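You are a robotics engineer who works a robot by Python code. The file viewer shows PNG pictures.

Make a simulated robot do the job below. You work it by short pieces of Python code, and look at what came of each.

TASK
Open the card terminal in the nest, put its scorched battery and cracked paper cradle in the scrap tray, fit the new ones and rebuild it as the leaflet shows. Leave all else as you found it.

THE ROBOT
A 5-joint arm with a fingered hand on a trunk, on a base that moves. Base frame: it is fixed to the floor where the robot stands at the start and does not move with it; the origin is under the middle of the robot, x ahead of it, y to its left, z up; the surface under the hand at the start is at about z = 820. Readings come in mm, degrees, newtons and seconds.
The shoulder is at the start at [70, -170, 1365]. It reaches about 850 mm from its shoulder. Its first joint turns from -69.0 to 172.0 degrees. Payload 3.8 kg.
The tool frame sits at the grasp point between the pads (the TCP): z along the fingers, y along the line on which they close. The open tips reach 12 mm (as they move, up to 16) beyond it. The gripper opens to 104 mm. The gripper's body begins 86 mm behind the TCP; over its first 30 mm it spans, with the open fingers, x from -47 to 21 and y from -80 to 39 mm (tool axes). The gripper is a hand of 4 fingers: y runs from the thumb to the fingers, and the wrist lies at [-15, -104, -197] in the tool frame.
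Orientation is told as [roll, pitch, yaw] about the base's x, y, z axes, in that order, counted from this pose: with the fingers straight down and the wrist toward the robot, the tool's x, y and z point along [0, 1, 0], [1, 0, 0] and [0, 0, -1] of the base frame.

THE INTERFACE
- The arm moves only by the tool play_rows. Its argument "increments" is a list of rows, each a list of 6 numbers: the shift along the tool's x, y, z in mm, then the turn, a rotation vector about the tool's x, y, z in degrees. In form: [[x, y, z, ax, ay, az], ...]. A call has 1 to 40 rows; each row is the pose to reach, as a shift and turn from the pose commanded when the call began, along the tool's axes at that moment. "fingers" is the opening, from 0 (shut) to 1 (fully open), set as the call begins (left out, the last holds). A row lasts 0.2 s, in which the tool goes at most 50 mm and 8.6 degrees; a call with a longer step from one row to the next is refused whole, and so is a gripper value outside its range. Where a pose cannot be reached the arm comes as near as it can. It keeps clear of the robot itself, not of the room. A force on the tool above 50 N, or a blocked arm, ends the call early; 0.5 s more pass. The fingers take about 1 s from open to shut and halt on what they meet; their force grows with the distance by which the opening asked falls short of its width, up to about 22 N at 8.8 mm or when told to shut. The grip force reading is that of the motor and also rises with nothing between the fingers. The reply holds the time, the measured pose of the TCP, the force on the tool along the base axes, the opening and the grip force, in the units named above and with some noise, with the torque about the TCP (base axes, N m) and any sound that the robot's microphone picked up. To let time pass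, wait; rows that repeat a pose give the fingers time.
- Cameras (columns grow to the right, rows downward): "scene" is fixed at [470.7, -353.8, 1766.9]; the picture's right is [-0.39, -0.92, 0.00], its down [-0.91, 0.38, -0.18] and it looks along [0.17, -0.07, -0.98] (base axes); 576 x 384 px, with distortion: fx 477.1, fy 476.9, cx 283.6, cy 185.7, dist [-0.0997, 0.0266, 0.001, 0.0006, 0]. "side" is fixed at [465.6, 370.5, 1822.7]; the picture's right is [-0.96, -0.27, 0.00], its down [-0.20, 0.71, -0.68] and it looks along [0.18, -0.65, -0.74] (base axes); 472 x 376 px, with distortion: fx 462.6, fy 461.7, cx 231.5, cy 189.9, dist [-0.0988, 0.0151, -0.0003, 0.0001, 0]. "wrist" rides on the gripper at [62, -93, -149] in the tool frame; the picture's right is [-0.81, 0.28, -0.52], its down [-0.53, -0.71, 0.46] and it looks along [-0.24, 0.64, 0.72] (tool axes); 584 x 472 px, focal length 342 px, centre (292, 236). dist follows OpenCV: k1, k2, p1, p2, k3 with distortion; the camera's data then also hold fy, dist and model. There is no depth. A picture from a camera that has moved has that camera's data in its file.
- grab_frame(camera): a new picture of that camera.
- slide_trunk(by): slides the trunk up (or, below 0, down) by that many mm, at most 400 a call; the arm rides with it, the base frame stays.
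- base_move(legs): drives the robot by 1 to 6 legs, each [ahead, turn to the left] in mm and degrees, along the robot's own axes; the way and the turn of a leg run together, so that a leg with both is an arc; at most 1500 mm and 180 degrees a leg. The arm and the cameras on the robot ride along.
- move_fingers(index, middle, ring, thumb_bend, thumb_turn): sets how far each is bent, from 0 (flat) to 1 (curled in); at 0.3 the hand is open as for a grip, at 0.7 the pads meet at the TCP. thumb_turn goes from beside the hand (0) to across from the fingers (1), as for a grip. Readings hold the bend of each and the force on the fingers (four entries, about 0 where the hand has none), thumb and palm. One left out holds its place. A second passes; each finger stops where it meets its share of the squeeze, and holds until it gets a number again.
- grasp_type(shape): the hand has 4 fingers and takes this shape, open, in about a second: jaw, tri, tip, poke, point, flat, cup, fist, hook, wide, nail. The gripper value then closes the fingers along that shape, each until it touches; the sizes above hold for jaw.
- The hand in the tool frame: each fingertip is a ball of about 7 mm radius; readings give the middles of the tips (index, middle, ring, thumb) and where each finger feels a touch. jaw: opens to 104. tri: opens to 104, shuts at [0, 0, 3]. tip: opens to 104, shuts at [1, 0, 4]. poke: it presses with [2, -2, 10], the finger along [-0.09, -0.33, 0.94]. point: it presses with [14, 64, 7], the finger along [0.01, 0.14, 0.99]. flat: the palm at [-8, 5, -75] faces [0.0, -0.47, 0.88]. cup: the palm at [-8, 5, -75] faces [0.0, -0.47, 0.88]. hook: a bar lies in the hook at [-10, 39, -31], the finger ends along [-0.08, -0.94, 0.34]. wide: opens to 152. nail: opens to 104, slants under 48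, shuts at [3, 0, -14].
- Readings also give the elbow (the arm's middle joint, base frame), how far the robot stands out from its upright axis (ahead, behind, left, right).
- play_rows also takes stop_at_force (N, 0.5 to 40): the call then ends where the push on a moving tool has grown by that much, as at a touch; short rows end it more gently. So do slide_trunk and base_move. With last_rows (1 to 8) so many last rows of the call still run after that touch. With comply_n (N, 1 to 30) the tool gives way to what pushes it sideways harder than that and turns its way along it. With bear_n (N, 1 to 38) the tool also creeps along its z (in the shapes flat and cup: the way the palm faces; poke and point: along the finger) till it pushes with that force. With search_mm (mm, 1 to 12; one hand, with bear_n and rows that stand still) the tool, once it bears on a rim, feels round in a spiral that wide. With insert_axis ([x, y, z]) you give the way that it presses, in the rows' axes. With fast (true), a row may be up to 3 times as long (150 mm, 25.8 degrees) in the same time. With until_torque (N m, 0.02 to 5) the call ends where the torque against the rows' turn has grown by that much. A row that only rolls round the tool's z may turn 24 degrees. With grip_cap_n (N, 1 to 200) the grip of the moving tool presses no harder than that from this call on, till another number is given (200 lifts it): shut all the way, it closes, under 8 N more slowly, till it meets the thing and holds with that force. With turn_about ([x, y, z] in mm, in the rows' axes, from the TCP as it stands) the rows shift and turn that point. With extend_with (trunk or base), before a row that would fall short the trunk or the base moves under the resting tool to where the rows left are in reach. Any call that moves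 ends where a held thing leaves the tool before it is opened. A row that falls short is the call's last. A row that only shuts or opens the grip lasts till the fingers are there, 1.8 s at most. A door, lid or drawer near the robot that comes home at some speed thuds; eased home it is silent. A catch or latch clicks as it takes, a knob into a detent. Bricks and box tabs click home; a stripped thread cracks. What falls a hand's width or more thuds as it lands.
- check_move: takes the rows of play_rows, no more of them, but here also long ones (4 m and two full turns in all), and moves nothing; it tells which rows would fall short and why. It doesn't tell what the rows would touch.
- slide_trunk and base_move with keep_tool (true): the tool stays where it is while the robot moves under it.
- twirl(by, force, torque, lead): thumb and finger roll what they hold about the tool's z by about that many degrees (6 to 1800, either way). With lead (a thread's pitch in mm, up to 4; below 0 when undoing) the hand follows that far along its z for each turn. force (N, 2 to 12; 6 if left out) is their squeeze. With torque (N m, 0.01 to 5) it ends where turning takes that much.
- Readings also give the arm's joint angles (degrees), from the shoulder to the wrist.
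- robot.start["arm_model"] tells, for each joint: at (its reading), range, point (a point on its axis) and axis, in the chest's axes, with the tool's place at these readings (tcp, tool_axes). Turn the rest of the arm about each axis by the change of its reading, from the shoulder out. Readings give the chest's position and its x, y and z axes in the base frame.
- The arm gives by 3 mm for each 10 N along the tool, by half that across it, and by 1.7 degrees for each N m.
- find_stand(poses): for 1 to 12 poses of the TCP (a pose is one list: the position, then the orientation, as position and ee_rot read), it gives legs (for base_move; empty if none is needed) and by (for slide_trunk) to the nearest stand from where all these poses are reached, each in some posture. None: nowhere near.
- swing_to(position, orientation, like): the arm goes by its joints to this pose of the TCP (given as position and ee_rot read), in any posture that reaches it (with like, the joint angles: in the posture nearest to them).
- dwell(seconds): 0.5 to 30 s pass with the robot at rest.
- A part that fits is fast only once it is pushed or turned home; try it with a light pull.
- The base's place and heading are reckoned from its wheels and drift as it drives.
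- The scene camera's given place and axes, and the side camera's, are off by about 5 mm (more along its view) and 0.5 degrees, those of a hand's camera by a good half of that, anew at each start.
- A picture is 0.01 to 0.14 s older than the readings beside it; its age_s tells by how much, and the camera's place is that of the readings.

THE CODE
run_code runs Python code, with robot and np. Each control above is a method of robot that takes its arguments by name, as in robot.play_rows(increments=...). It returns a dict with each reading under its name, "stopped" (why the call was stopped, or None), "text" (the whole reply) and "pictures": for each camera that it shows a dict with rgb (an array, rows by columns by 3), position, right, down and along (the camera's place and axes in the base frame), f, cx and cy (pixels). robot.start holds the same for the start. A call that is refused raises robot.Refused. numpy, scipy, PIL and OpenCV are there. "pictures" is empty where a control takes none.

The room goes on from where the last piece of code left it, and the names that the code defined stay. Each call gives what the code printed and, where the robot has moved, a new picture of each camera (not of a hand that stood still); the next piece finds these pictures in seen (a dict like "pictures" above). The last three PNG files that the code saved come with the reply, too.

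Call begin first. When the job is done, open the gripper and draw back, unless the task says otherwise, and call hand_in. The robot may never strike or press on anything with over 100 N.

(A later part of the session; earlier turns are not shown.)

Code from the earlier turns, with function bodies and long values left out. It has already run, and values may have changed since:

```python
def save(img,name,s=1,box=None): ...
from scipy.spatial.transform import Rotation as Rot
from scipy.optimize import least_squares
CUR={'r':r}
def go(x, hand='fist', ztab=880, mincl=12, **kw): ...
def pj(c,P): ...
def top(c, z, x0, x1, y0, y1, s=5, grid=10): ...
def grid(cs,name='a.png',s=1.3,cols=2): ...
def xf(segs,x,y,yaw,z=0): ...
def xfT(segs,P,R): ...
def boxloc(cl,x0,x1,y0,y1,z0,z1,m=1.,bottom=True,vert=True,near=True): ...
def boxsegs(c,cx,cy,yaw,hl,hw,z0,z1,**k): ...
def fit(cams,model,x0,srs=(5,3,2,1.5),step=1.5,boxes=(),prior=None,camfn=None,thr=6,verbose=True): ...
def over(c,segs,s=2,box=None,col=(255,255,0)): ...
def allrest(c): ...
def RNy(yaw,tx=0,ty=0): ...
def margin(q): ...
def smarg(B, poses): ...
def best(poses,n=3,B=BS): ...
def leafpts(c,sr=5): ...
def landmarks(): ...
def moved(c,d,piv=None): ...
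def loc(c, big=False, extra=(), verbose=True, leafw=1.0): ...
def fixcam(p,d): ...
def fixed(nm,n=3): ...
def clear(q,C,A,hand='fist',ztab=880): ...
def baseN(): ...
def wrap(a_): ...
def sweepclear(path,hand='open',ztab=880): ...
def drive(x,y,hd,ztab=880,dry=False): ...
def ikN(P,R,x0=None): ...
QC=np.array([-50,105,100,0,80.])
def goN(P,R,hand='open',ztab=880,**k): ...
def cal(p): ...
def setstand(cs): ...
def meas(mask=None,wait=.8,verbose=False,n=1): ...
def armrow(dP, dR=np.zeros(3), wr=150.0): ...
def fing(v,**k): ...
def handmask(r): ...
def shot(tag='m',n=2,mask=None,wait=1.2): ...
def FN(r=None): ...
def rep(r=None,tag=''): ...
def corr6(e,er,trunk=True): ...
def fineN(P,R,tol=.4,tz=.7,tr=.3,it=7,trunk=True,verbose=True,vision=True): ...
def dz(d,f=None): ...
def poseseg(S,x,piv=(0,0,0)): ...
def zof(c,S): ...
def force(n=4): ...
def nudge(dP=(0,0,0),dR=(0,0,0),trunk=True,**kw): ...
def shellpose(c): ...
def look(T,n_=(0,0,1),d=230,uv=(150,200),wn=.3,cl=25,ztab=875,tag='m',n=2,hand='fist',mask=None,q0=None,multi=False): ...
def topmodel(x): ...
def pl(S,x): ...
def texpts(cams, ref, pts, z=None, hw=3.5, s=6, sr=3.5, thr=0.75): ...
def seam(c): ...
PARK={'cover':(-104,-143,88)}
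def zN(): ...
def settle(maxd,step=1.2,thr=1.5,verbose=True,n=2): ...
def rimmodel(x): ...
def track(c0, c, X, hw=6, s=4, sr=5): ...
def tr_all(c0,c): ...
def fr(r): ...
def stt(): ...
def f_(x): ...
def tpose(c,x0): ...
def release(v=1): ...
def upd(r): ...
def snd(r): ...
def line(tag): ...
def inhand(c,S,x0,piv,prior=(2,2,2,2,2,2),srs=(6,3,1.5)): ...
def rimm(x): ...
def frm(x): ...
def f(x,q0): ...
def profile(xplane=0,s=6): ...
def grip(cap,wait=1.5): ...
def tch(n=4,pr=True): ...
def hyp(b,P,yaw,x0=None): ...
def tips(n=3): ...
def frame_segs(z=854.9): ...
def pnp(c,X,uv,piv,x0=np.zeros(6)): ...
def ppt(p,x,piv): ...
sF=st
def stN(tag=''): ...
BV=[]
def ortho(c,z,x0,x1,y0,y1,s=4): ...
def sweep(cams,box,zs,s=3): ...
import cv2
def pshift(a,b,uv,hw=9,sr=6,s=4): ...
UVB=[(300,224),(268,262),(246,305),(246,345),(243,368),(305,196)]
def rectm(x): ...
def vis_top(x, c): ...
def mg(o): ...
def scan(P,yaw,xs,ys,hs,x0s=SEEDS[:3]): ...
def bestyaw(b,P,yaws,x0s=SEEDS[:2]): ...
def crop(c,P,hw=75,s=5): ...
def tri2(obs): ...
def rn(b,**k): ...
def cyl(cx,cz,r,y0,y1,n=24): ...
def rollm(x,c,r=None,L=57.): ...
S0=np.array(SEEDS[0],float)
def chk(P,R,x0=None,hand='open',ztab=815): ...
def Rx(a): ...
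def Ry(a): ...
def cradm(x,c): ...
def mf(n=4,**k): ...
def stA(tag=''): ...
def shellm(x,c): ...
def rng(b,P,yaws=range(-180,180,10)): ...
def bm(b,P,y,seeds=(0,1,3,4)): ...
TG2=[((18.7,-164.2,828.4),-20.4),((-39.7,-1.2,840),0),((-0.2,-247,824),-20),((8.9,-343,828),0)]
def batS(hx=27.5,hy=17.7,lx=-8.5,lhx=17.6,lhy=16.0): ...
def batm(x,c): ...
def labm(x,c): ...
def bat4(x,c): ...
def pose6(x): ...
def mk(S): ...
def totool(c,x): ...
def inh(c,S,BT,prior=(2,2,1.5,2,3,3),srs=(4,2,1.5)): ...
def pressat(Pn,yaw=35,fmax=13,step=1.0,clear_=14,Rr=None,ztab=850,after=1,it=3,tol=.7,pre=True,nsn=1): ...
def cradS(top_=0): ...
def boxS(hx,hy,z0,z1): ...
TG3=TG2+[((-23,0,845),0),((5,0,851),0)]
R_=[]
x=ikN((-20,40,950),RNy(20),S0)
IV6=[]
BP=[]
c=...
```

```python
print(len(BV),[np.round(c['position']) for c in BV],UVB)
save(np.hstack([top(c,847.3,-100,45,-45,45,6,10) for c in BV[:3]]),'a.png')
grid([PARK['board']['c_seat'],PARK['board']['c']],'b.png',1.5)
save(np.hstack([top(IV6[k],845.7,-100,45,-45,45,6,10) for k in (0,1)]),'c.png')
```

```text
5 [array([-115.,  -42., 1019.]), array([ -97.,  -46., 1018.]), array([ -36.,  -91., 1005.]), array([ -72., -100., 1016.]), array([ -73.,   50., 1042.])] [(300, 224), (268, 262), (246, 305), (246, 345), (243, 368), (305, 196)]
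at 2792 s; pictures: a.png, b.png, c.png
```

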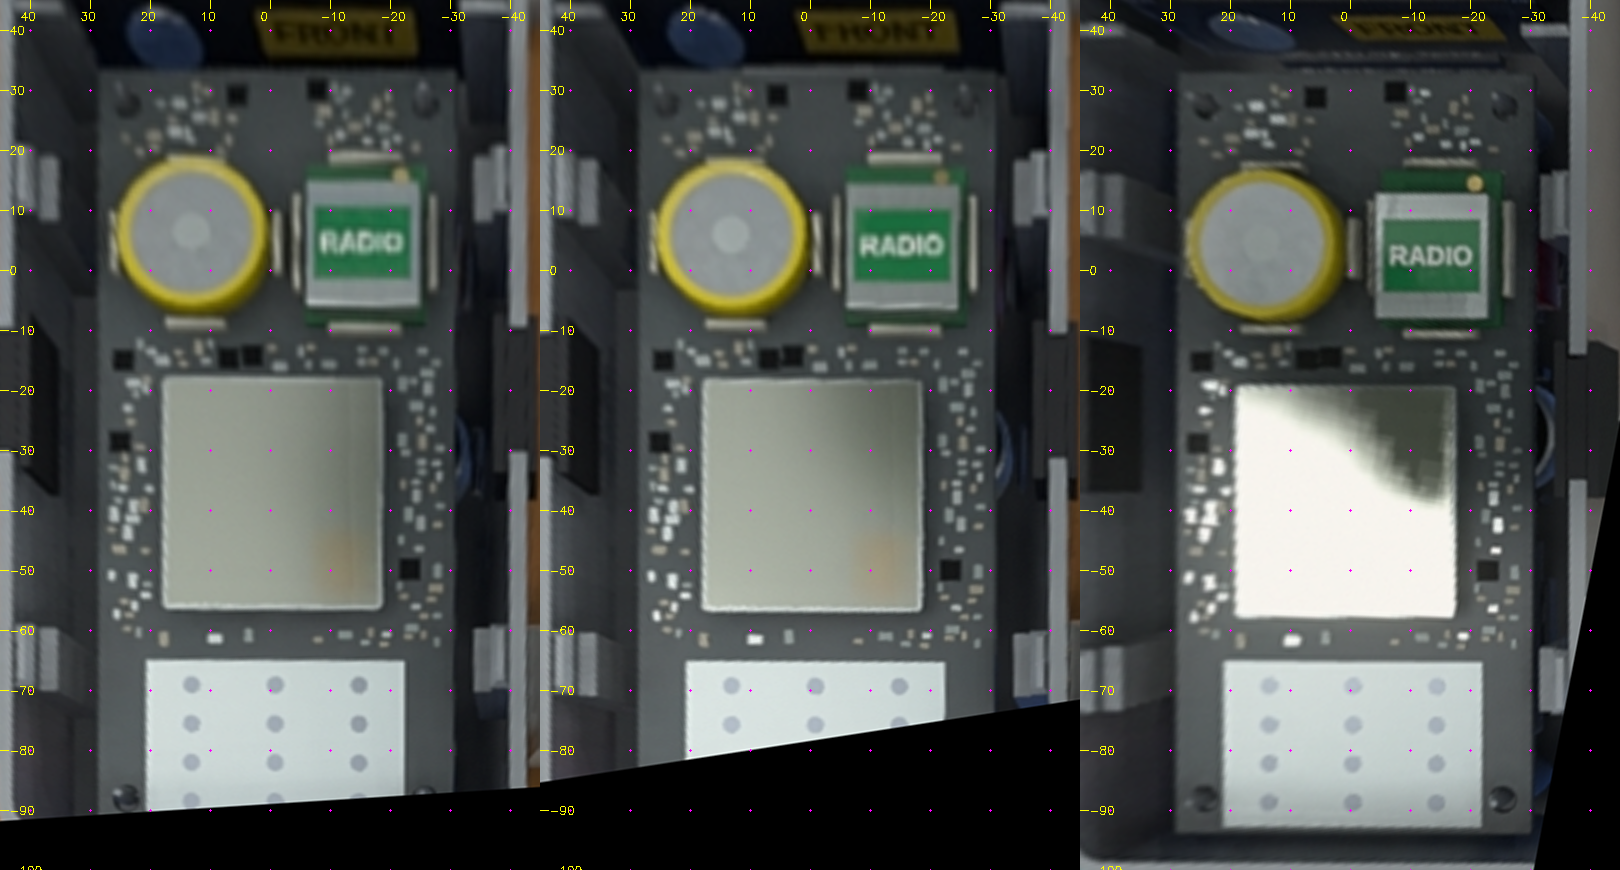

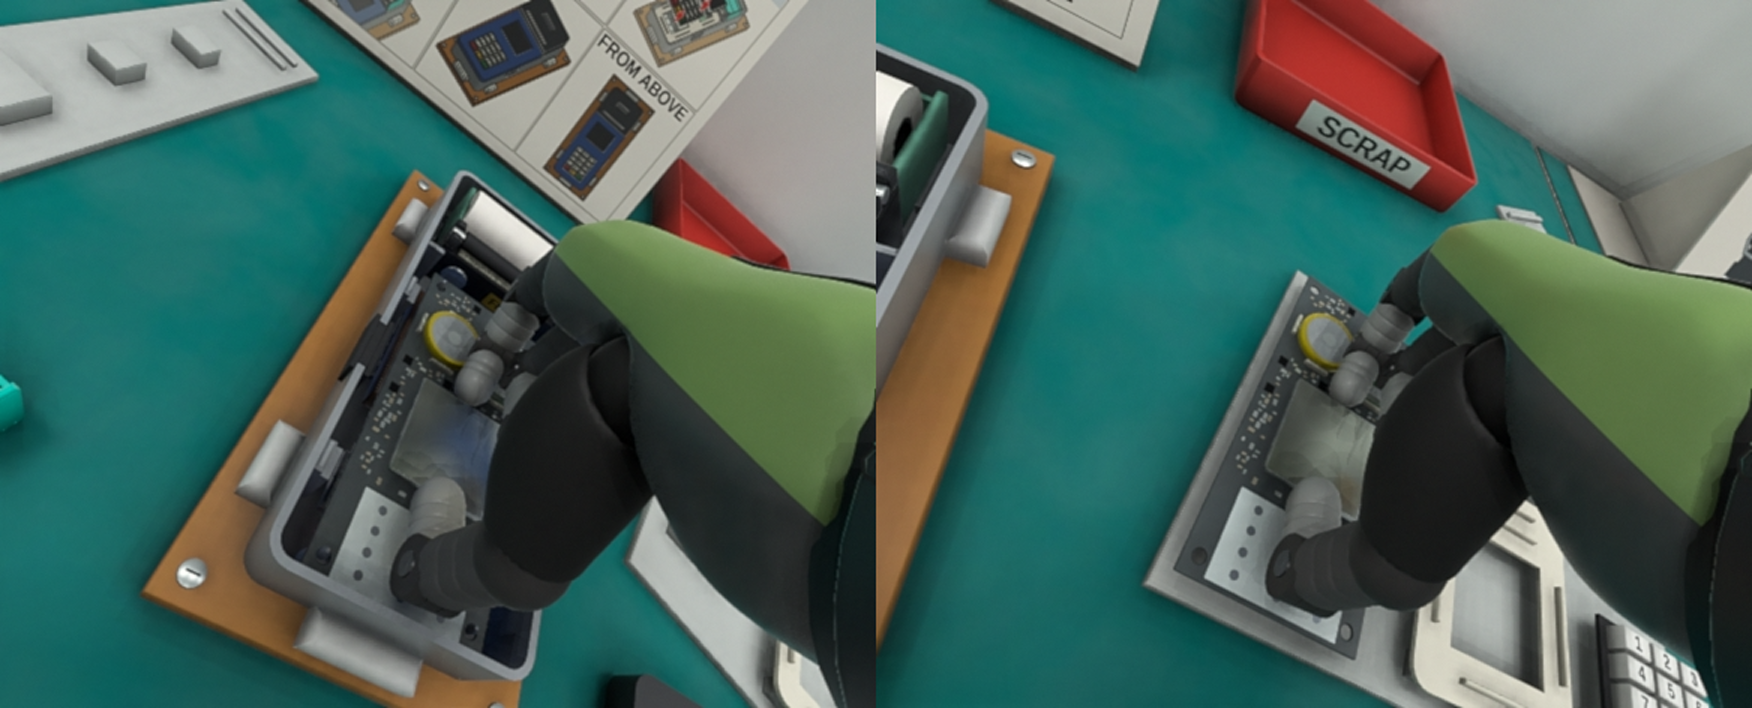

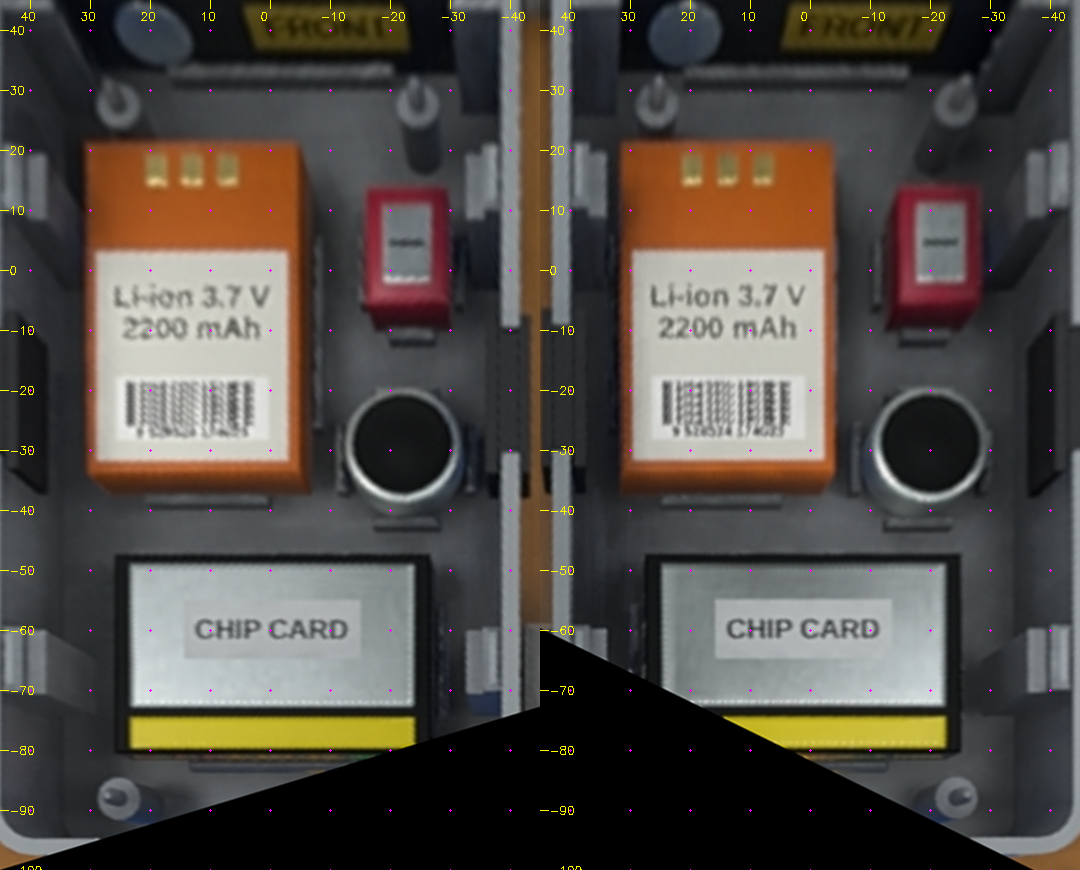

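```python
def warpP(c,x,x0,x1,y0,y1,s,z=0.):
    P_,R_=pose6(x); X,Y=np.meshgrid(np.arange(int((x1-x0)*s))/s+x0,np.arange(int((y1-y0)*s))/s+y0,indexing='ij')
    Q=np.c_[X.ravel(),Y.ravel(),np.full(X.size,z)]@R_.T+P_; uv=np.array(pj(c,Q),np.float32).reshape(X.shape+(2,))
    return cv2.remap(c['rgb'],uv[...,0],uv[...,1],cv2.INTER_CUBIC,borderValue=0)
def texfit(c,ref,xref,pts,x0,prior=(3,3,1.5,3,2,2),srs=(3,1.5,1),hw=3.5,s=6,minc=.75,verbose=True):
    x0=np.array(x0,float); x=x0.copy(); g=lambda im: cv2.GaussianBlur(im.astype(np.float32).mean(2),(0,0),1.5)
    pts=[np.r_[p,0][:3] for p in pts]
    tp=[g(warpP(ref,xref,p[0]-hw,p[0]+hw,p[1]-hw,p[1]+hw,s,p[2])) for p in pts]
    for sr in srs:
        A_=[];U=[];cc=[]; P_,R_=pose6(x)
        for p,t in zip(pts,tp):
            w=g(warpP(c,x,p[0]-hw-sr,p[0]+hw+sr,p[1]-hw-sr,p[1]+hw+sr,s,p[2])); m=cv2.matchTemplate(w,t,cv2.TM_CCOEFF_NORMED); i,j=np.unravel_index(m.argmax(),m.shape); cc.append(round(float(m.max()),2))
            if m.max()<minc or i in (0,m.shape[0]-1) or j in (0,m.shape[1]-1): continue
            sub=lambda a,b,d: 0.5*(a-d)/(a-2*b+d)
            d=np.array([(i+sub(*m[i-1:i+2,j]))/s-sr,(j+sub(*m[i,j-1:j+2]))/s-sr,0])
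            A_.append(p); U.append(np.array(pj(c,P_+R_@(p+d))).ravel()[:2])
        A_=np.array(A_);U=np.array(U)
        if len(A_)<2: print('texfit: too few',cc); return x
        def f(y):
            P2,R2=pose6(y); return np.r_[(np.array(pj(c,A_@R2.T+P2))-U).ravel()/.25,(y-x0)/np.array(prior)]
        r=least_squares(f,x,loss='soft_l1'); x=r.x
    if verbose: print('tex',np.round(x,2),'n',len(A_),'/',len(pts),'rms px %.2f'%(np.sqrt(np.mean(r.fun[:-6]**2))*.25),'sd',np.round(np.sqrt(np.diag(np.linalg.inv(r.jac.T@r.jac))),2))
    return x
REFB=BV[2]; XB0=np.array([-30.2,-0.6,847.3,0,0,0])
im=warpP(REFB,XB0,-66,66,-33,33,10)
for sx in (-57.85,57.85):
    for sy in (-25,25): cv2.circle(im,(int((sy+33)*10),int((sx+66)*10)),21,(255,255,0),1)
cv2.rectangle(im,(int((33-29.7)*10),int((66-63.5)*10)),(int((33+29.7)*10),int((66+63.5)*10)),(255,0,255),1)
im2=warpP(BV[4],XB0,-66,66,-33,33,10)
for sx in (-57.85,57.85):
    for sy in (-25,25): cv2.circle(im2,(int((sy+33)*10),int((sx+66)*10)),21,(255,255,0),1)
save(np.hstack([im,im2]),'a.png')
```

```text
at 2792 s; pictures: a.png
```

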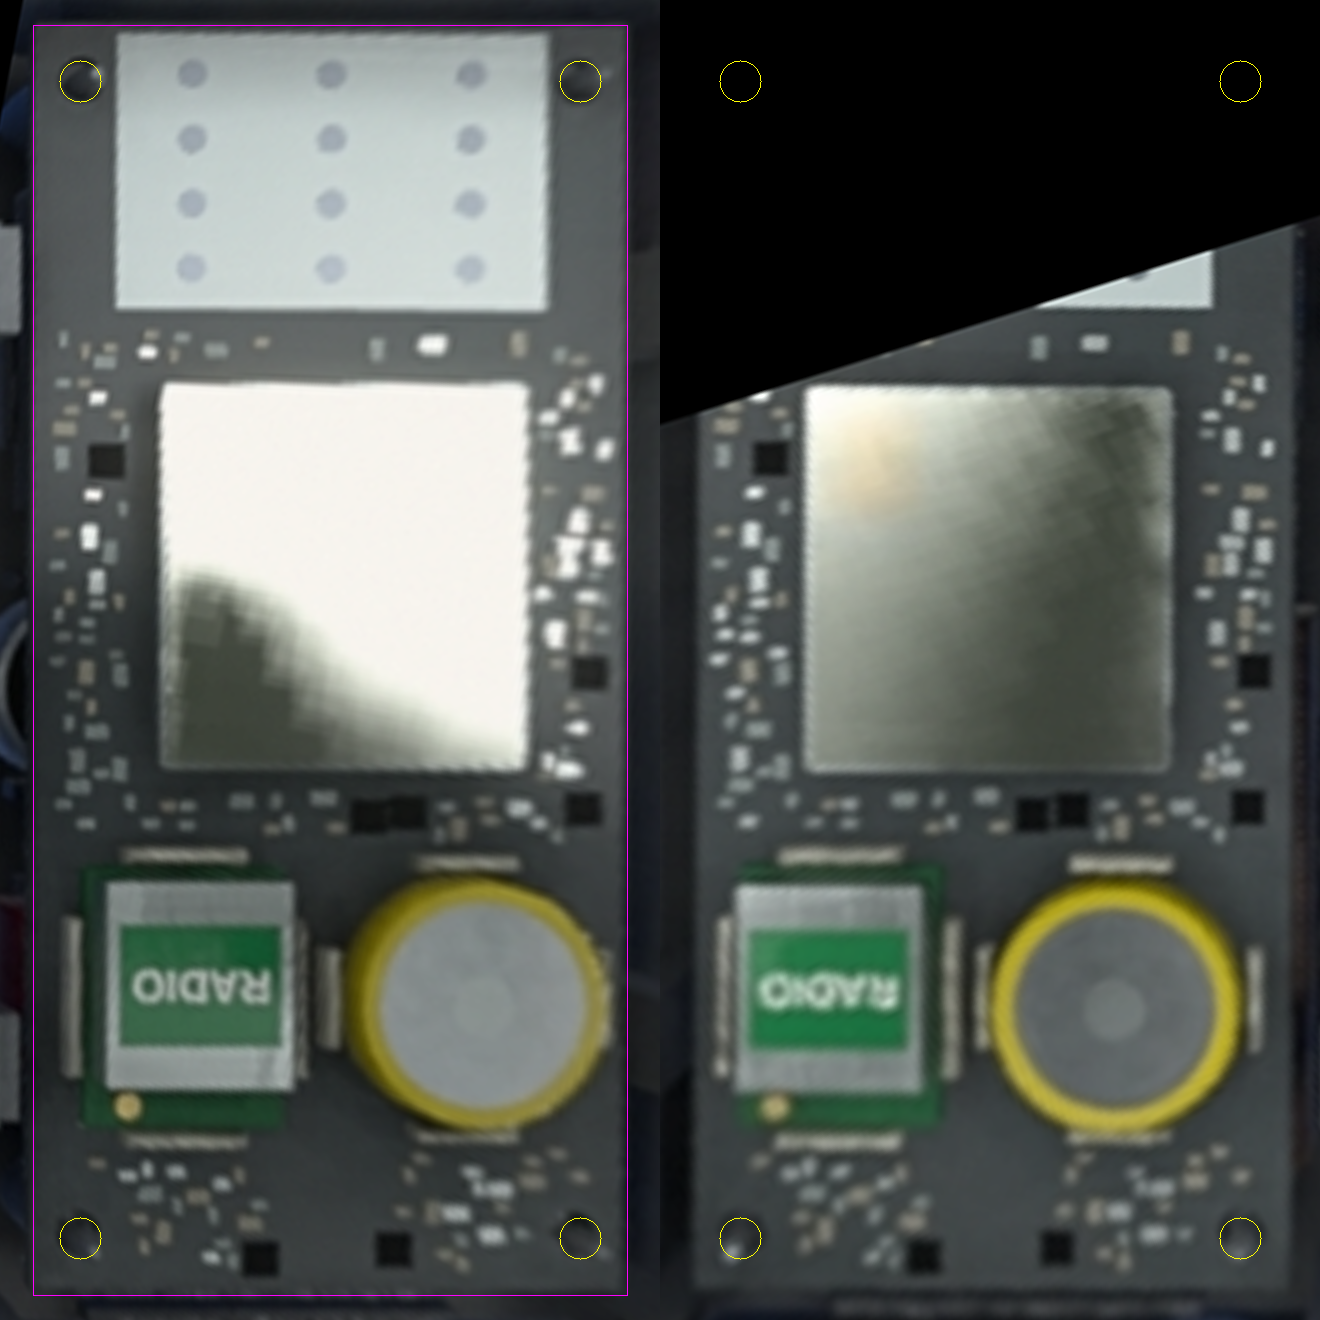

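```python
XB0=np.array([-30.35,-0.45,847.3,0,0,0])
PTB=[(-59.5,18.5),(-59.5,-18.5),(-37.5,19.5),(-37.5,-19.5),(-52.2,14),(-45.7,14),(-45.7,0),(-45.7,-14),(-20,-22.3),(1.3,25),(14.8,25),(59,6.3),(59,-7),(-10,25),(-22,24.5),(54,15),(54,-16),(-7,-24),(9,-24),(-31.5,14)]
xbs=texfit(PARK['board']['c_seat'],REFB,XB0,PTB,XB0,prior=(3,3,.3,3,.3,.3)); BDT=totool(PARK['board']['c_seat'],xbs); print(BDT[0])
cP=PARK['board']['c']; P_=cP['P']+cP['R']@BDT[0]; x0=np.r_[P_,-20.4,0,0]; print(x0)
xbp=texfit(cP,REFB,XB0,PTB,x0,prior=(3,3,1,3,1,1)); print(totool(cP,xbp)[0])
for c in BP: xbp2=texfit(c,REFB,XB0,PTB,xbp,prior=(3,3,1,3,1,1))
```

```text
tex [-31.69  -0.33 847.22   0.22   0.    -0.06] n 10 / 20 rms px 0.32 sd [0.17 0.1  0.25 0.09 0.28 0.16]
[ 0.89  8.08 -6.93]
[  26.54 -166.24  835.38  -20.4     0.      0.  ]
tex [  25.77 -165.55  835.91  -20.9     0.18    1.31] n 10 / 20 rms px 0.50 sd [0.25 0.26 0.41 0.14 0.45 0.26]
[ 1.27  7.13 -7.47]
tex [  25.46 -166.41  835.04  -20.34   -0.37    0.03] n 19 / 20 rms px 0.28 sd [0.16 0.06 0.27 0.06 0.24 0.17]
tex [  25.43 -166.21  834.72  -20.33   -0.27    0.07] n 18 / 20 rms px 0.34 sd [0.13 0.09 0.24 0.06 0.22 0.15]
at 2792 s; pictures: none, as the robot has not moved
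```

```python
xbp=np.array([25.45,-166.3,834.9,-20.33,-0.3,0.05])
R_=RNy(-20.33); PBd=xbp[:3]-R_@np.array([0.7,8.1,-6.9]); print(PBd,chk(PBd,R_,S0))
x=ikN(PBd+[0,0,55],R_,S0); go(x,hand='fist',ztab=855)
upd(robot.grasp_type(shape='nail')); fing(0.385,grip_cap_n=200); upd(robot.dwell(seconds=1.5)); T=tips()
dz(-42)
c=fineN(PBd+[0,0,10],R_,tol=.4,tz=1.5,tr=.3,it=5)
xb=texfit(c,REFB,XB0,PTB,xbp,prior=(3,3,.3,3,.3,.3)); print(totool(c,xb)[0])
```

```text
[  17.61 -164.14  828.  ] ([-54.6, 74.5, 77.4, -14.1, 112.1, 1336.6], 11.4, [-0.0, 'table'])
bend [0.65, 0.93, 0.95, 0.43, 1.0] idx [  1.   27.1 -14.1] mid [ -9.1  -4.6 -47. ] ring [-24.6  -7.4 -55. ] thb [  1.2 -27.5 -16. ]
fine 2 err [0.04 0.09 0.69] [-0.21  0.06 -0.06]
tex [  25.85 -166.29  834.92  -20.4    -0.25   -0.07] n 10 / 20 rms px 0.29 sd [0.14 0.14 0.26 0.09 0.29 0.17]
[0.78 8.46 3.77]
at 2809 s; pictures: scene, wrist, side
```

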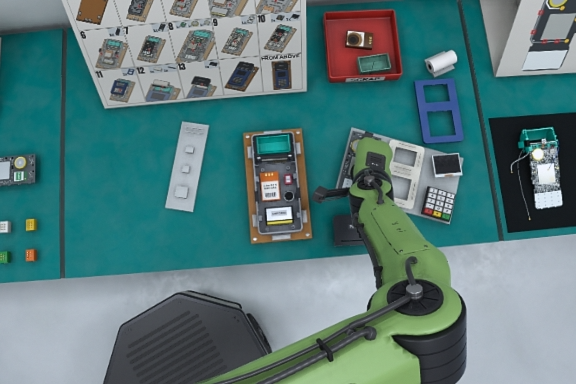

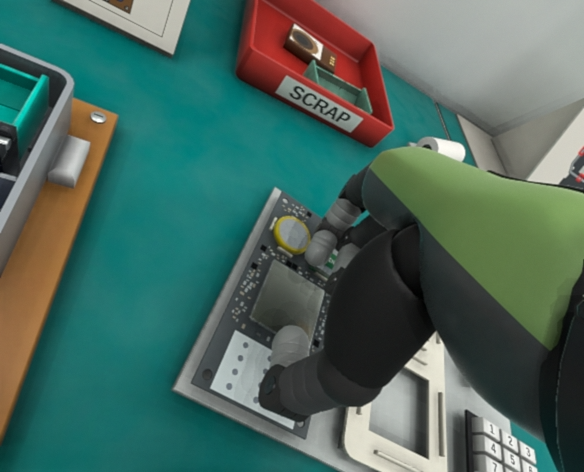

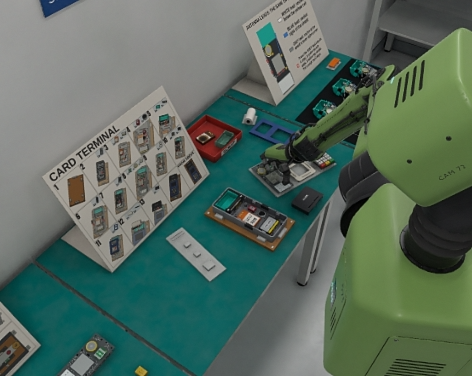

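```python
dz(-7.5); F=settle(6,1.0,1.5)
F,c=stN('dn')
```

```text
settle 828.8:0.7 827.6:0.4 827.8:0.2 827.2:0.2 827.8:7.3 F [-1.25 -0.35  7.3  -0.01 -0.21 -0.04]
dn z 827.4 F [-1.6 -0.1  6.4] M [-0.04 -0.18 -0.03] ff [5.4, 0.0, 0.1, 0.0, 0.5, 0.0] w 41.5 gf 0.0
    P [  18.6 -163.8  828.1] touch [[46.1, -169.1, 836.0]] tips [[45.2, -173.1, 842.9], [-7.5, -153.0, 843.0]]
at 2817 s; pictures: scene, wrist, side
```

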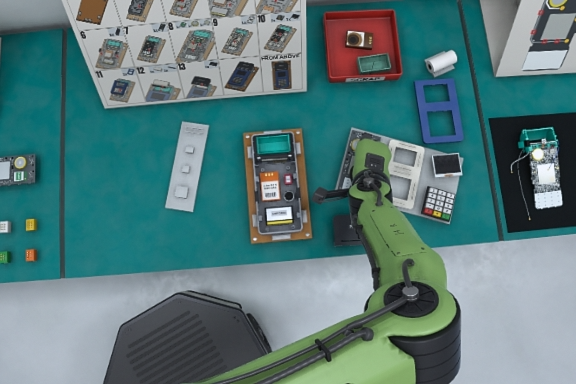

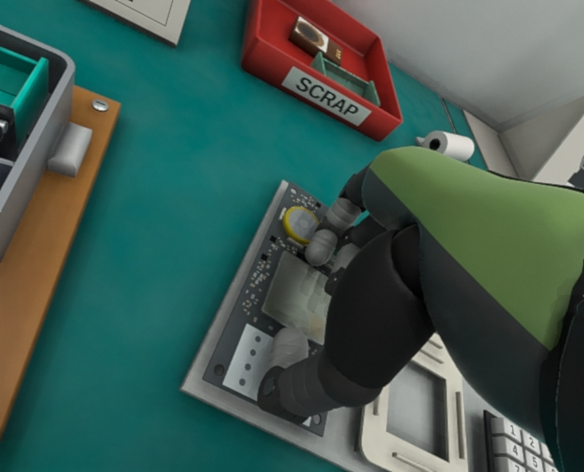

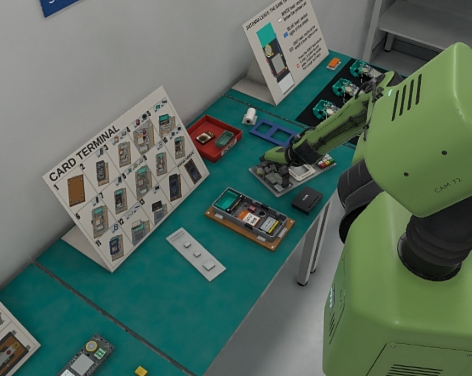

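```python
dz(1.0); F=sF('up')
grip(5)
F,cq0=stN('g')
xb=texfit(cq0,REFB,XB0,PTB,xbp,prior=(3,3,.3,3,.3,.3)); print(totool(cq0,xb)[0])
```

```text
up z 827.1 F [ 0.1 -0.3  5.7] M [-0.05 -0.17 -0.02] ff [6.5, 0.0, 0.1, 0.0, 0.0, 0.0] w 41.2 gf 0.0
grip w 32.6 5.3 [6.1, 0.1, 0.0, 0.0, 5.5, 0.0] tips [[2.0, 23.0, -14.0], [-9.5, -4.4, -57.1], [-24.6, -5.9, -63.5], [1.8, -24.3, -15.0]] touch [[2.5, 18.0, -10.2], None, None, [0.9, -18.9, -9.2]] F [-0.01 -0.63  3.5 ]
g z 827.0 F [ 0.7 -0.4  3. ] M [ 0.   -0.01  0.  ] ff [6.0, 0.1, 0.0, 0.0, 5.6, 0.0] w 32.6 gf 4.7
    P [  17.8 -164.1  827.6] touch [[35.7, -169.0, 837.6], [0.2, -156.7, 836.4]] tips [[40.1, -170.3, 841.5], [-4.3, -154.0, 842.7]]
tex [  24.96 -165.34  835.05  -19.71   -0.19    0.01] n 10 / 20 rms px 0.47 sd [0.16 0.16 0.29 0.1  0.31 0.17]
[ 1.36  7.07 -7.48]
at 2823 s; pictures: scene, wrist, side
```

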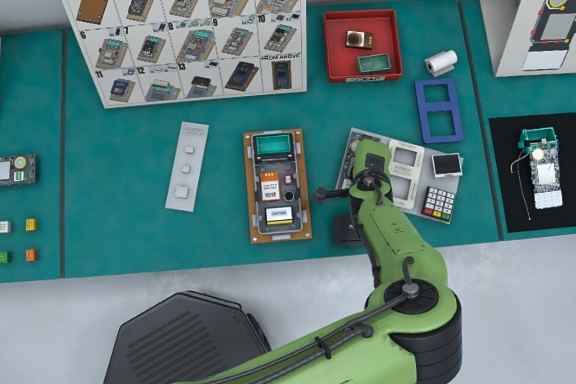

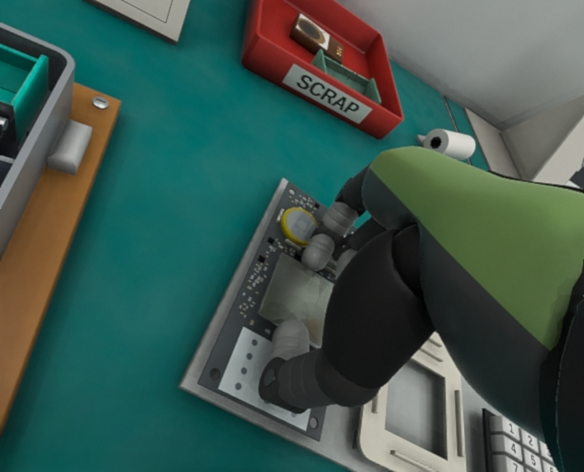

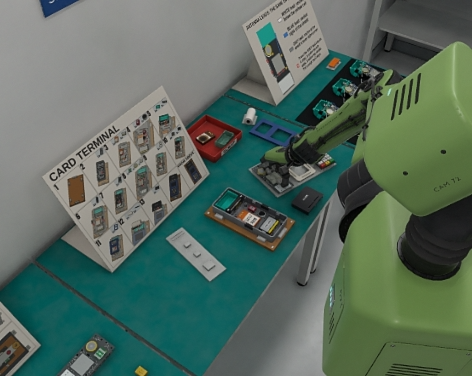

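```python
w0=CUR['r']['width']
for d in (1.5,1.5,2,4):
    dz(d); F=sF('up')
    if CUR['r']['width']<w0-3: break
F,cq1=stN('air')
BDT=totool(cq0,xb)
def tfit(c,ref,xref,pts,BT,**k):
    P_=c['P']+c['R']@BT[0]; R_=c['R']@BT[1]; e=Rot.from_matrix(R_).as_euler('ZYX',degrees=True)
    return texfit(c,ref,xref,pts,np.r_[P_,e[0],e[2],e[1]],**k)
xb1=tfit(cq1,REFB,XB0,PTB,BDT,prior=(2,2,1,2,4,4)); print(totool(cq1,xb1)[0])
print(np.round(pshift(cq0['rgb'],cq1['rgb'],[(297,224),(265,270),(243,300),(240,340),(237,365),(215,375),(287,190)],hw=7),1).tolist())
```

```text
up z 826.5 F [0.5 0.6 1.2] M [-0.01 -0.    0.  ] ff [6.0, 0.1, 0.1, 0.0, 5.7, 0.0] w 32.1 gf 5.3
up z 829.2 F [ 0.2 -0.  -0.8] M [-0.    0.03  0.  ] ff [4.6, 0.0, 0.1, 0.0, 5.5, 0.0] w 31.4 gf 4.9
up z 830.0 F [-0.1  0.  -0.7] M [-0.01 -0.01  0.01] ff [4.7, 0.0, 0.0, 0.0, 5.7, 0.1] w 31.4 gf 5.5
up z 834.1 F [ 0.3  0.8 -0.2] M [-0.01 -0.    0.02] ff [4.7, 0.0, 0.0, 0.0, 5.7, 0.0] w 31.4 gf 5.2
air z 834.1 F [ 0.   0.2 -0.9] M [-0.03 -0.01  0.01] ff [4.7, 0.0, 0.1, 0.1, 5.5, 0.0] w 31.4 gf 5.0
    P [  17.6 -164.2  835.1] touch [[34.1, -171.3, 843.1], [-0.1, -157.7, 843.7]] tips [[38.7, -170.0, 849.3], [-4.8, -154.3, 850.5]]
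tex [  23.89 -164.93  842.51  -19.52   -0.58    0.78] n 10 / 20 rms px 0.39 sd [0.23 0.23 0.37 0.14 0.5  0.27]
[ 1.58  6.13 -7.47]
[[-1.4, 1.5, 1.0], [-1.1, 1.7, 1.0], [-0.8, 2.1, 1.0], [-2.0, 6.0, 1.0], [-0.0, 1.7, 1.0], [3.8, -6.0, 0.7], [-2.0, 2.4, 0.8]]
at 2832 s; pictures: scene, wrist, side
```

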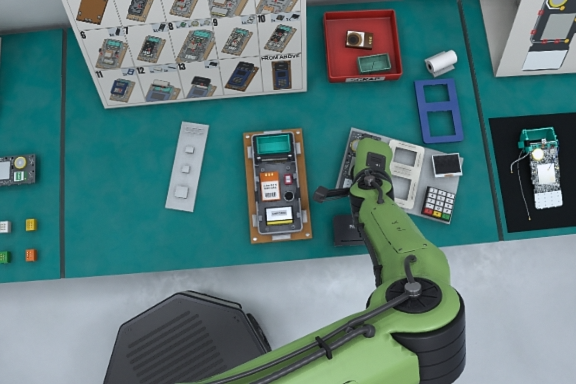

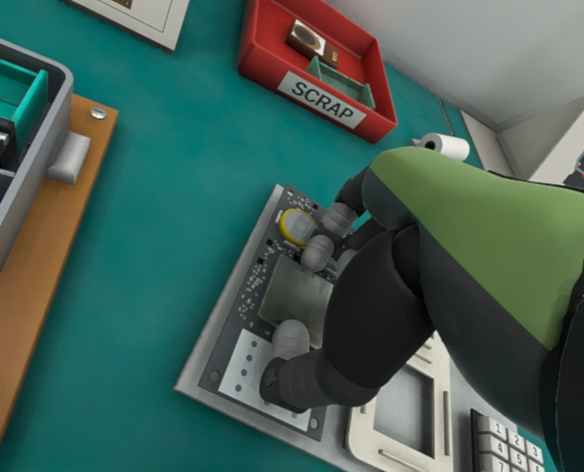

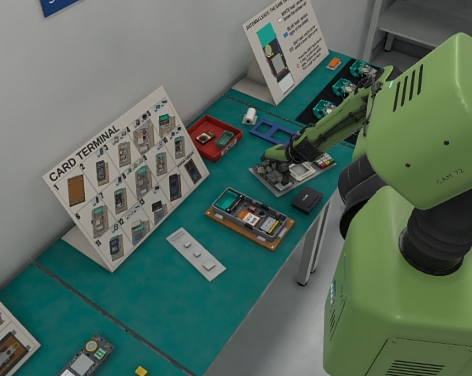

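```python
BDT=totool(cq1,xb1)
dz(42)
x=ikN((-37,-1,877),RNy(-0.8),S0); r=go(x,hand='open',ztab=845,mm=14,deg=3); print(np.round(x),r['stopped'],r['width'],r['finger forces'])
c=meas(); setstand([c]); c=meas()
xb1=tfit(c,REFB,XB0,PTB,BDT,prior=(2,2,.6,2,4,4)); print(totool(c,xb1)[0])
xs=fit([c],shellm,[0,0,0],srs=(3,2,1.5))
for cc in IV6: fit([cc],shellm,[0,0,0],srs=(3,2,1.5))
```

```text
[ -44.   54.   96.  -25.   74. 1439.] None 31.4 [5.0, 0.1, 0.0, 0.0, 5.7, 0.1]
stand 6 shift [ 0.29  0.86 -0.17] yaw -0.02 res [[0.0, 0.0, 0.0]]
tex [-30.44  -1.43 885.38   0.47  -0.55   0.52] n 12 / 20 rms px 0.54 sd [0.25 0.14 0.32 0.13 0.46 0.25]
[ 1.53  6.19 -7.32]
fit [0.06 0.26 0.04] n 359 mad 0.16 inl 0.99 sd [0.03 0.03 0.03]
fit [-0.01  0.48 -0.01] n 399 mad 0.10 inl 0.99 sd [0.13 0.02 0.02]
fit [0.14 0.38 0.06] n 487 mad 0.13 inl 0.96 sd [0.11 0.02 0.02]
at 2840 s; pictures: scene, wrist, side
```

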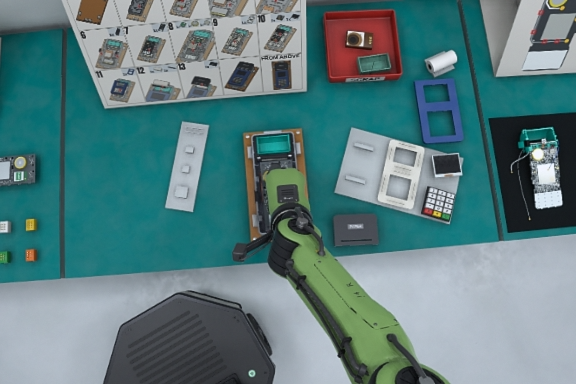

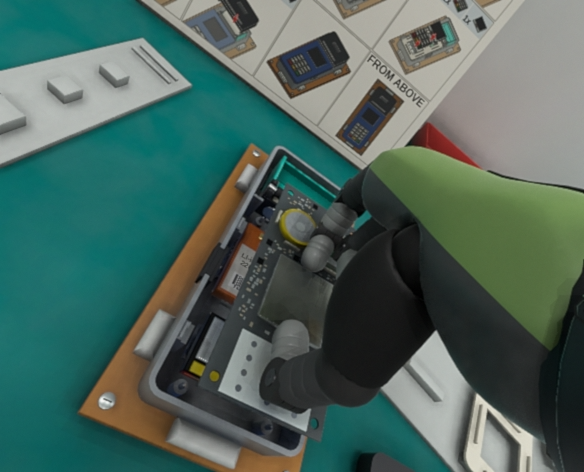

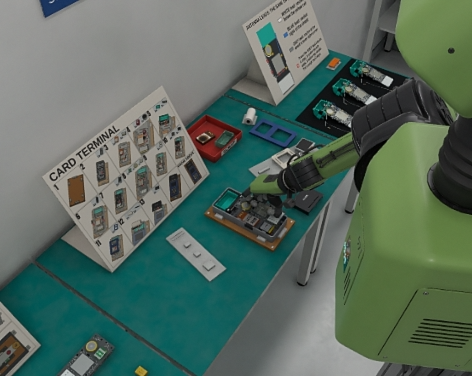

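```python
def tcp_for(xt,BT):
    P_,R_=pose6(xt); Rt=R_@BT[1].T; return P_-Rt@BT[0],Rt
BDT=totool(c,xb1)
XBT=np.array([-30.2,0.38,847.3,0.03,0,0])
def servo(XT,dzz,BT,fitf,tol=.3,it=6):
    P_,R_=tcp_for(XT+[0,0,dzz,0,0,0],BT)
    d=P_[2]-zN()
    if d<-3: dz(d+1.5)
    c=fineN(P_,R_,tol=tol,tz=1.2,tr=.2,it=it); x=fitf(c,BT); print('   in hand',np.round(totool(c,x)[0],2),'err',np.round(x-XT,2)); return c,x
fb=lambda c,BT: tfit(c,REFB,XB0,PTB,BT,prior=(1,1,.3,1,1,1))
c,xb1=servo(XBT,16,BDT,fb); BDT=totool(c,xb1)
c,xb1=servo(XBT,7.5,BDT,fb)
xs=fit([c],shellm,[0,0,0],srs=(3,2,1.5))
PINS=[([px,py+.38,845.7],[px,py+.38,851]) for px in (-88.05,27.65) for py in (-25,25)]
save(np.hstack([over(c,PINS,6,(190,320,340,450)),over(c,PINS,6,(230,150,380,280))]),'a.png')
```

```text
fine 3 err [-0.23  0.08  0.57] [ 0.08  0.05 -0.12]
tex [-30.43   0.43 863.83  -0.11   0.25   0.06] n 12 / 20 rms px 0.64 sd [0.19 0.11 0.23 0.11 0.42 0.22]
   in hand [ 1.53  6.18 -7.29] err [-0.23  0.05 16.53 -0.14  0.25  0.06]
fine 1 err [ 0.22 -0.08  0.1 ] [-0.18  0.04 -0.11]
tex [-29.9    0.27 854.87  -0.09  -0.43   0.01] n 12 / 20 rms px 0.59 sd [0.19 0.11 0.23 0.12 0.41 0.23]
   in hand [ 1.49  6.25 -7.26] err [ 0.3  -0.11  7.57 -0.12 -0.43  0.01]
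fit [0.03 0.26 0.02] n 363 mad 0.10 inl 0.99 sd [0.02 0.03 0.02]
at 2851 s; pictures: scene, wrist, side, a.png
```

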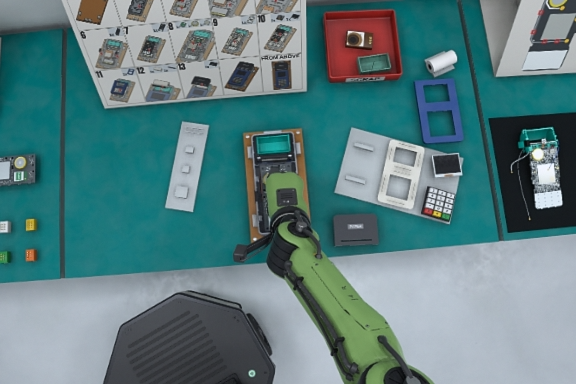

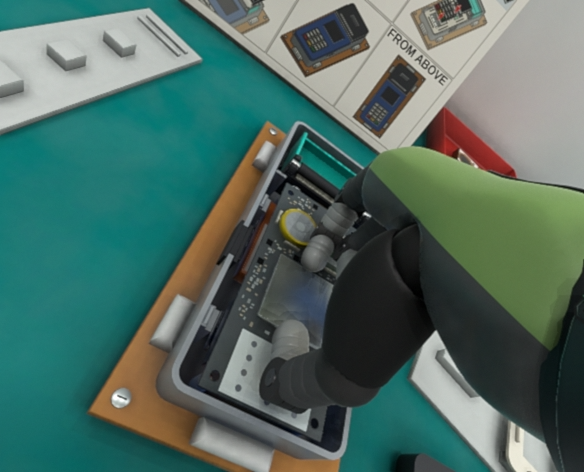

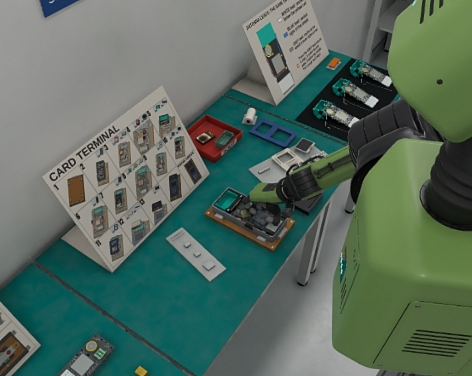

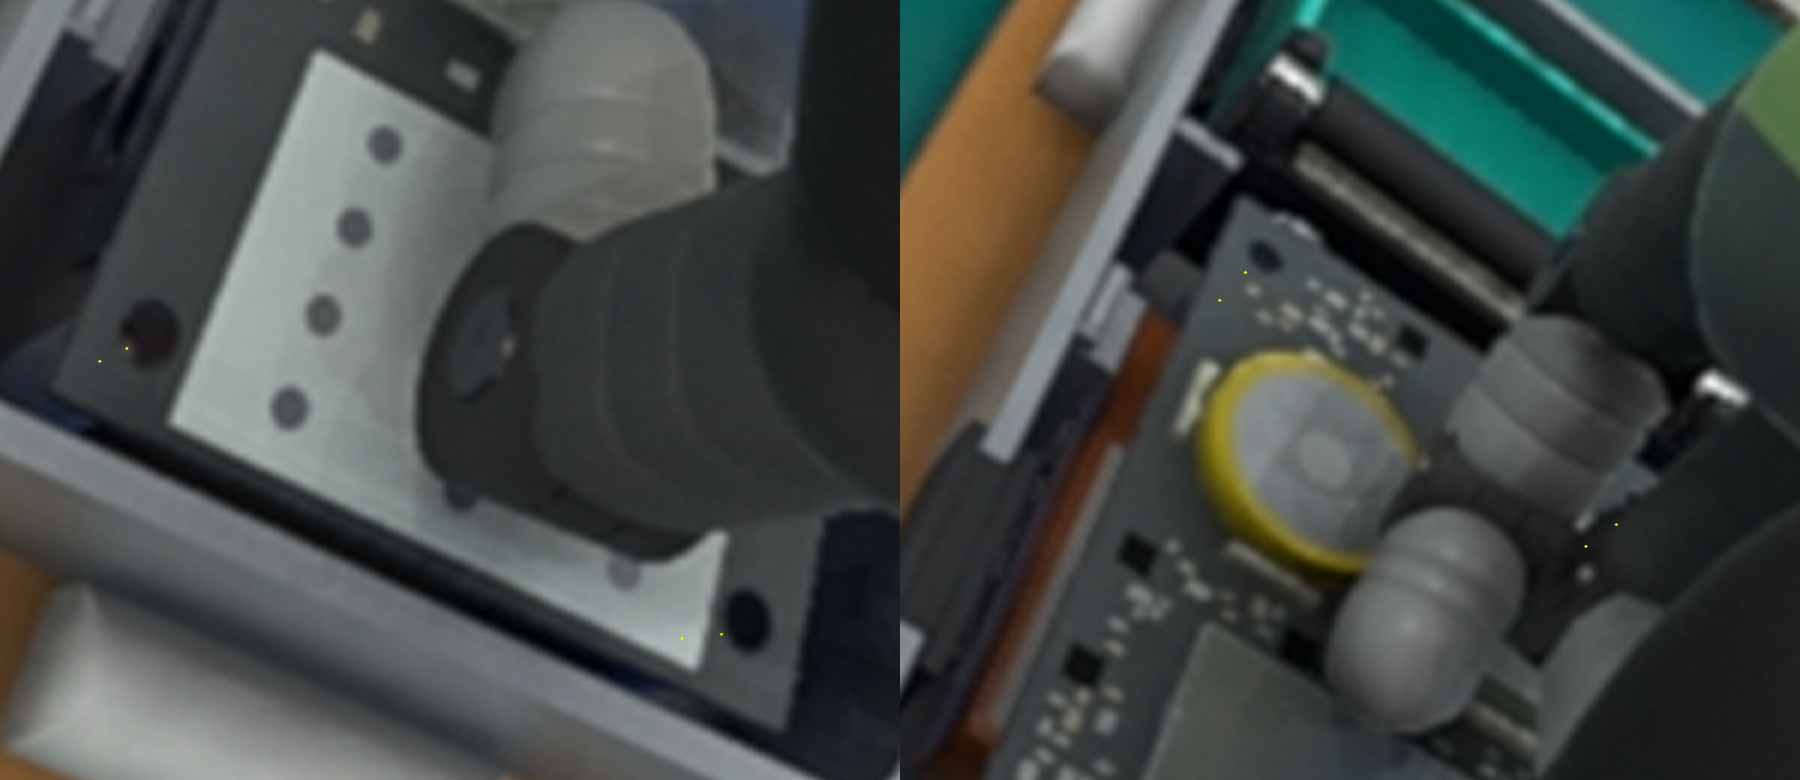

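```python
F=settle(11,1.1,1.0)
F,c=stN('dn'); xb1=tfit(c,REFB,XB0,PTB,BDT,prior=(1,1,.6,1,3,3)); print(totool(c,xb1)[0])
xs=fit([c],shellm,[0,0,0],srs=(3,2,1.5))
save(np.hstack([over(c,PINS,6,(190,320,340,450)),over(c,PINS,6,(230,150,380,280))]),'a.png')
```

```text
settle 847.2:0.1 845.0:-0.5 845.0:-0.1 843.3:0.1 841.3:0.3 841.7:0.4 841.2:1.8 F [-0.89 -0.34  1.75  0.    0.05  0.01]
dn z 841.2 F [0.1 0.1 1.6] M [-0.    0.05  0.02] ff [6.6, 0.0, 0.0, 0.0, 6.3, 0.1] w 31.2 gf 5.8
    P [-36.5  -1.  840.9] touch [[-18.8, -2.7, 848.4], [-54.5, -0.7, 848.5]] tips [[-14.9, 0.6, 855.5], [-61.4, 1.8, 856.0]]
tex [-29.92   0.23 847.71   0.02  -0.47   0.04] n 11 / 20 rms px 0.37 sd [0.26 0.14 0.58 0.12 0.98 0.27]
[ 1.38  6.6  -6.72]
fit [ 0.05 -0.1   0.  ] n 357 mad 0.13 inl 1.00 sd [0.02 0.02 0.02]
at 2861 s; pictures: scene, wrist, side, a.png
```

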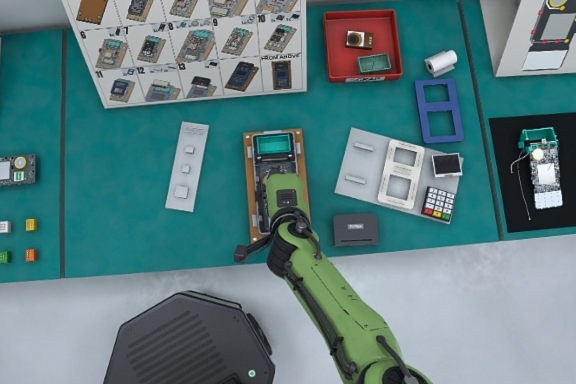

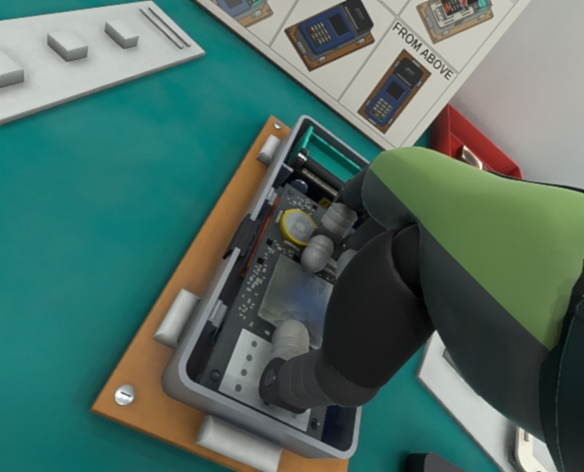

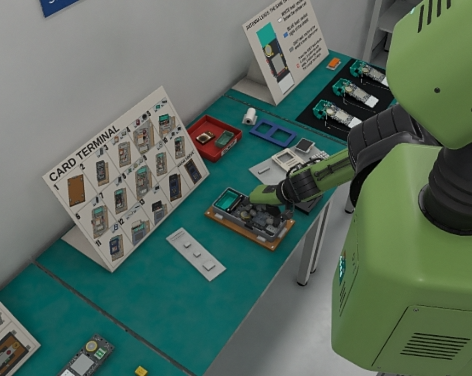

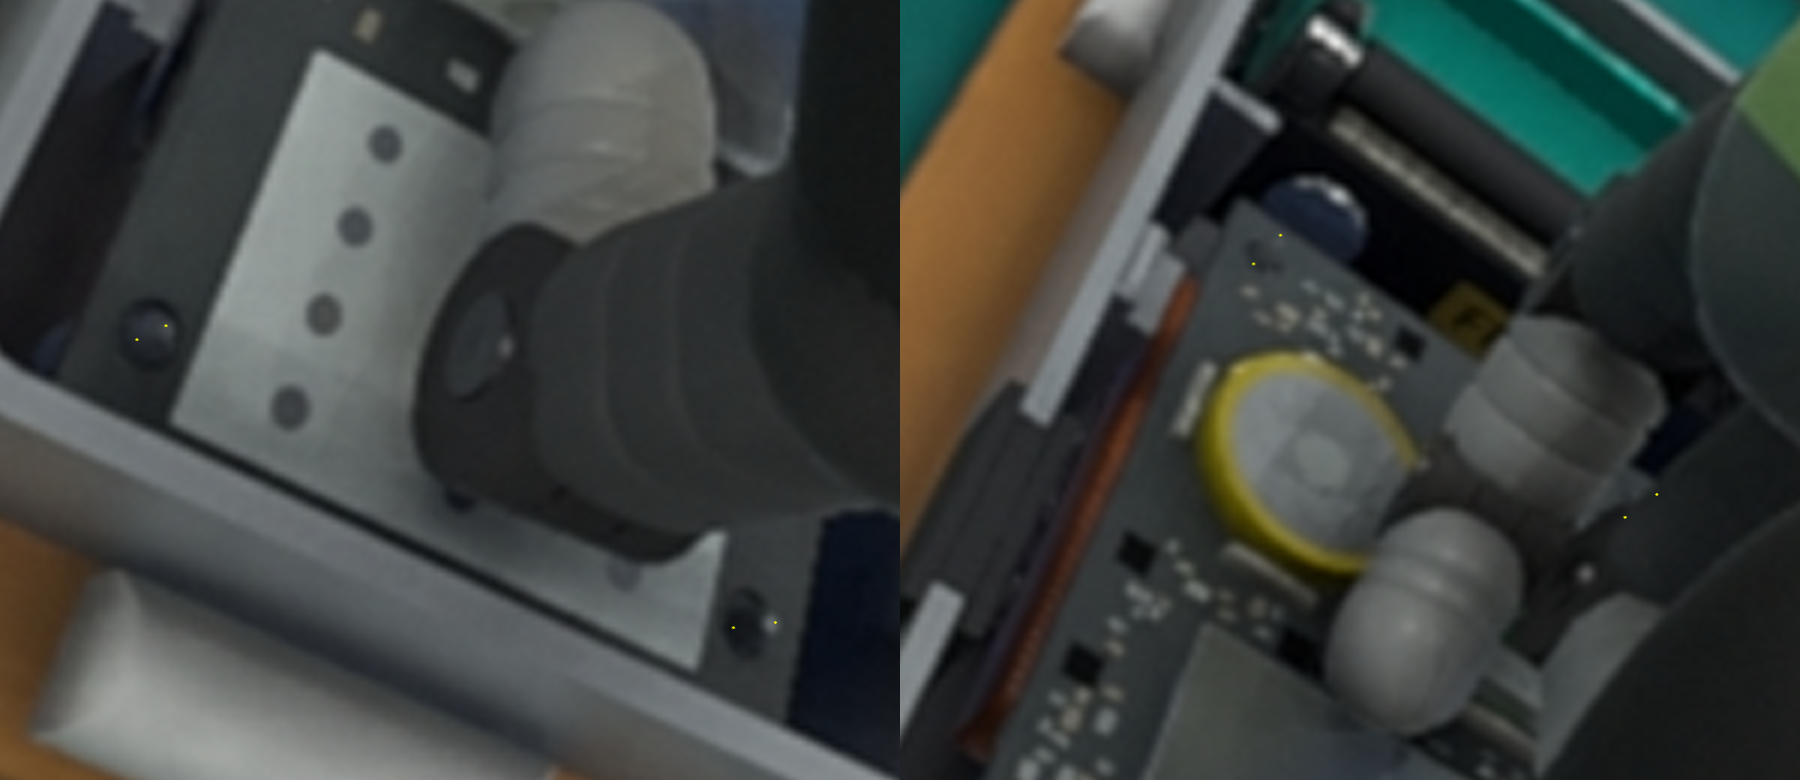

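```python
F=settle(4,1.0,5.0); 
dz(1.5); F=sF('ease')
if F[2]>2.5: dz(1.0); F=sF('ease')
release(0.365); F=sF('open')
for d in (2,4,30): dz(d); F=sF('up',1)
c=meas(); xb1=texfit(c,REFB,XB0,PTB,XBT,prior=(1,1,1,1,3,3)); xs=fit([c],shellm,[0,0,0],srs=(3,2,1.5))
```

```text
settle 841.3:5.2 F [-2.32  0.04  5.15 -0.01  0.05  0.01]
ease z 841.6 F [-2.5  0.7  0.4] M [0.02 0.01 0.02] ff [6.6, 0.0, 0.0, 0.0, 7.1, 0.0] w 31.2 gf 5.6
released w 37.0 [0.2, 0.0, 0.0, 0.1, 0.0, 0.0] []
open z 841.1 F [-0.3  0.9  0.6] M [-0.02 -0.02  0.03] ff [0.9, 0.1, 0.1, 0.0, 0.0, 0.1] w 37.8 gf 0.2
up z 842.8 F [ 0.3  0.2 -0.1] M [0.02 0.02 0.  ] ff [0.1, 0.1, 0.1, 0.1, 0.0, 0.0] w 37.8 gf 0.0
up z 847.3 F [0.6 0.4 0.2] M [ 0.03 -0.   -0.01] ff [0.0, 0.0, 0.1, 0.0, 0.0, 0.0] w 37.8 gf 0.1
up z 877.2 F [ 0.4 -0.3 -0.2] M [ 0.01  0.03 -0.01] ff [0.1, 0.0, 0.1, 0.0, 0.0, 0.0] w 37.8 gf 0.1
tex [-29.78   0.18 847.84   0.23  -0.22   0.01] n 15 / 20 rms px 0.30 sd [0.15 0.12 0.32 0.08 0.37 0.2 ]
fit [ 0.12 -0.33  0.05] n 369 mad 0.13 inl 0.99 sd [0.02 0.03 0.03]
at 2871 s; pictures: scene, wrist, side
```

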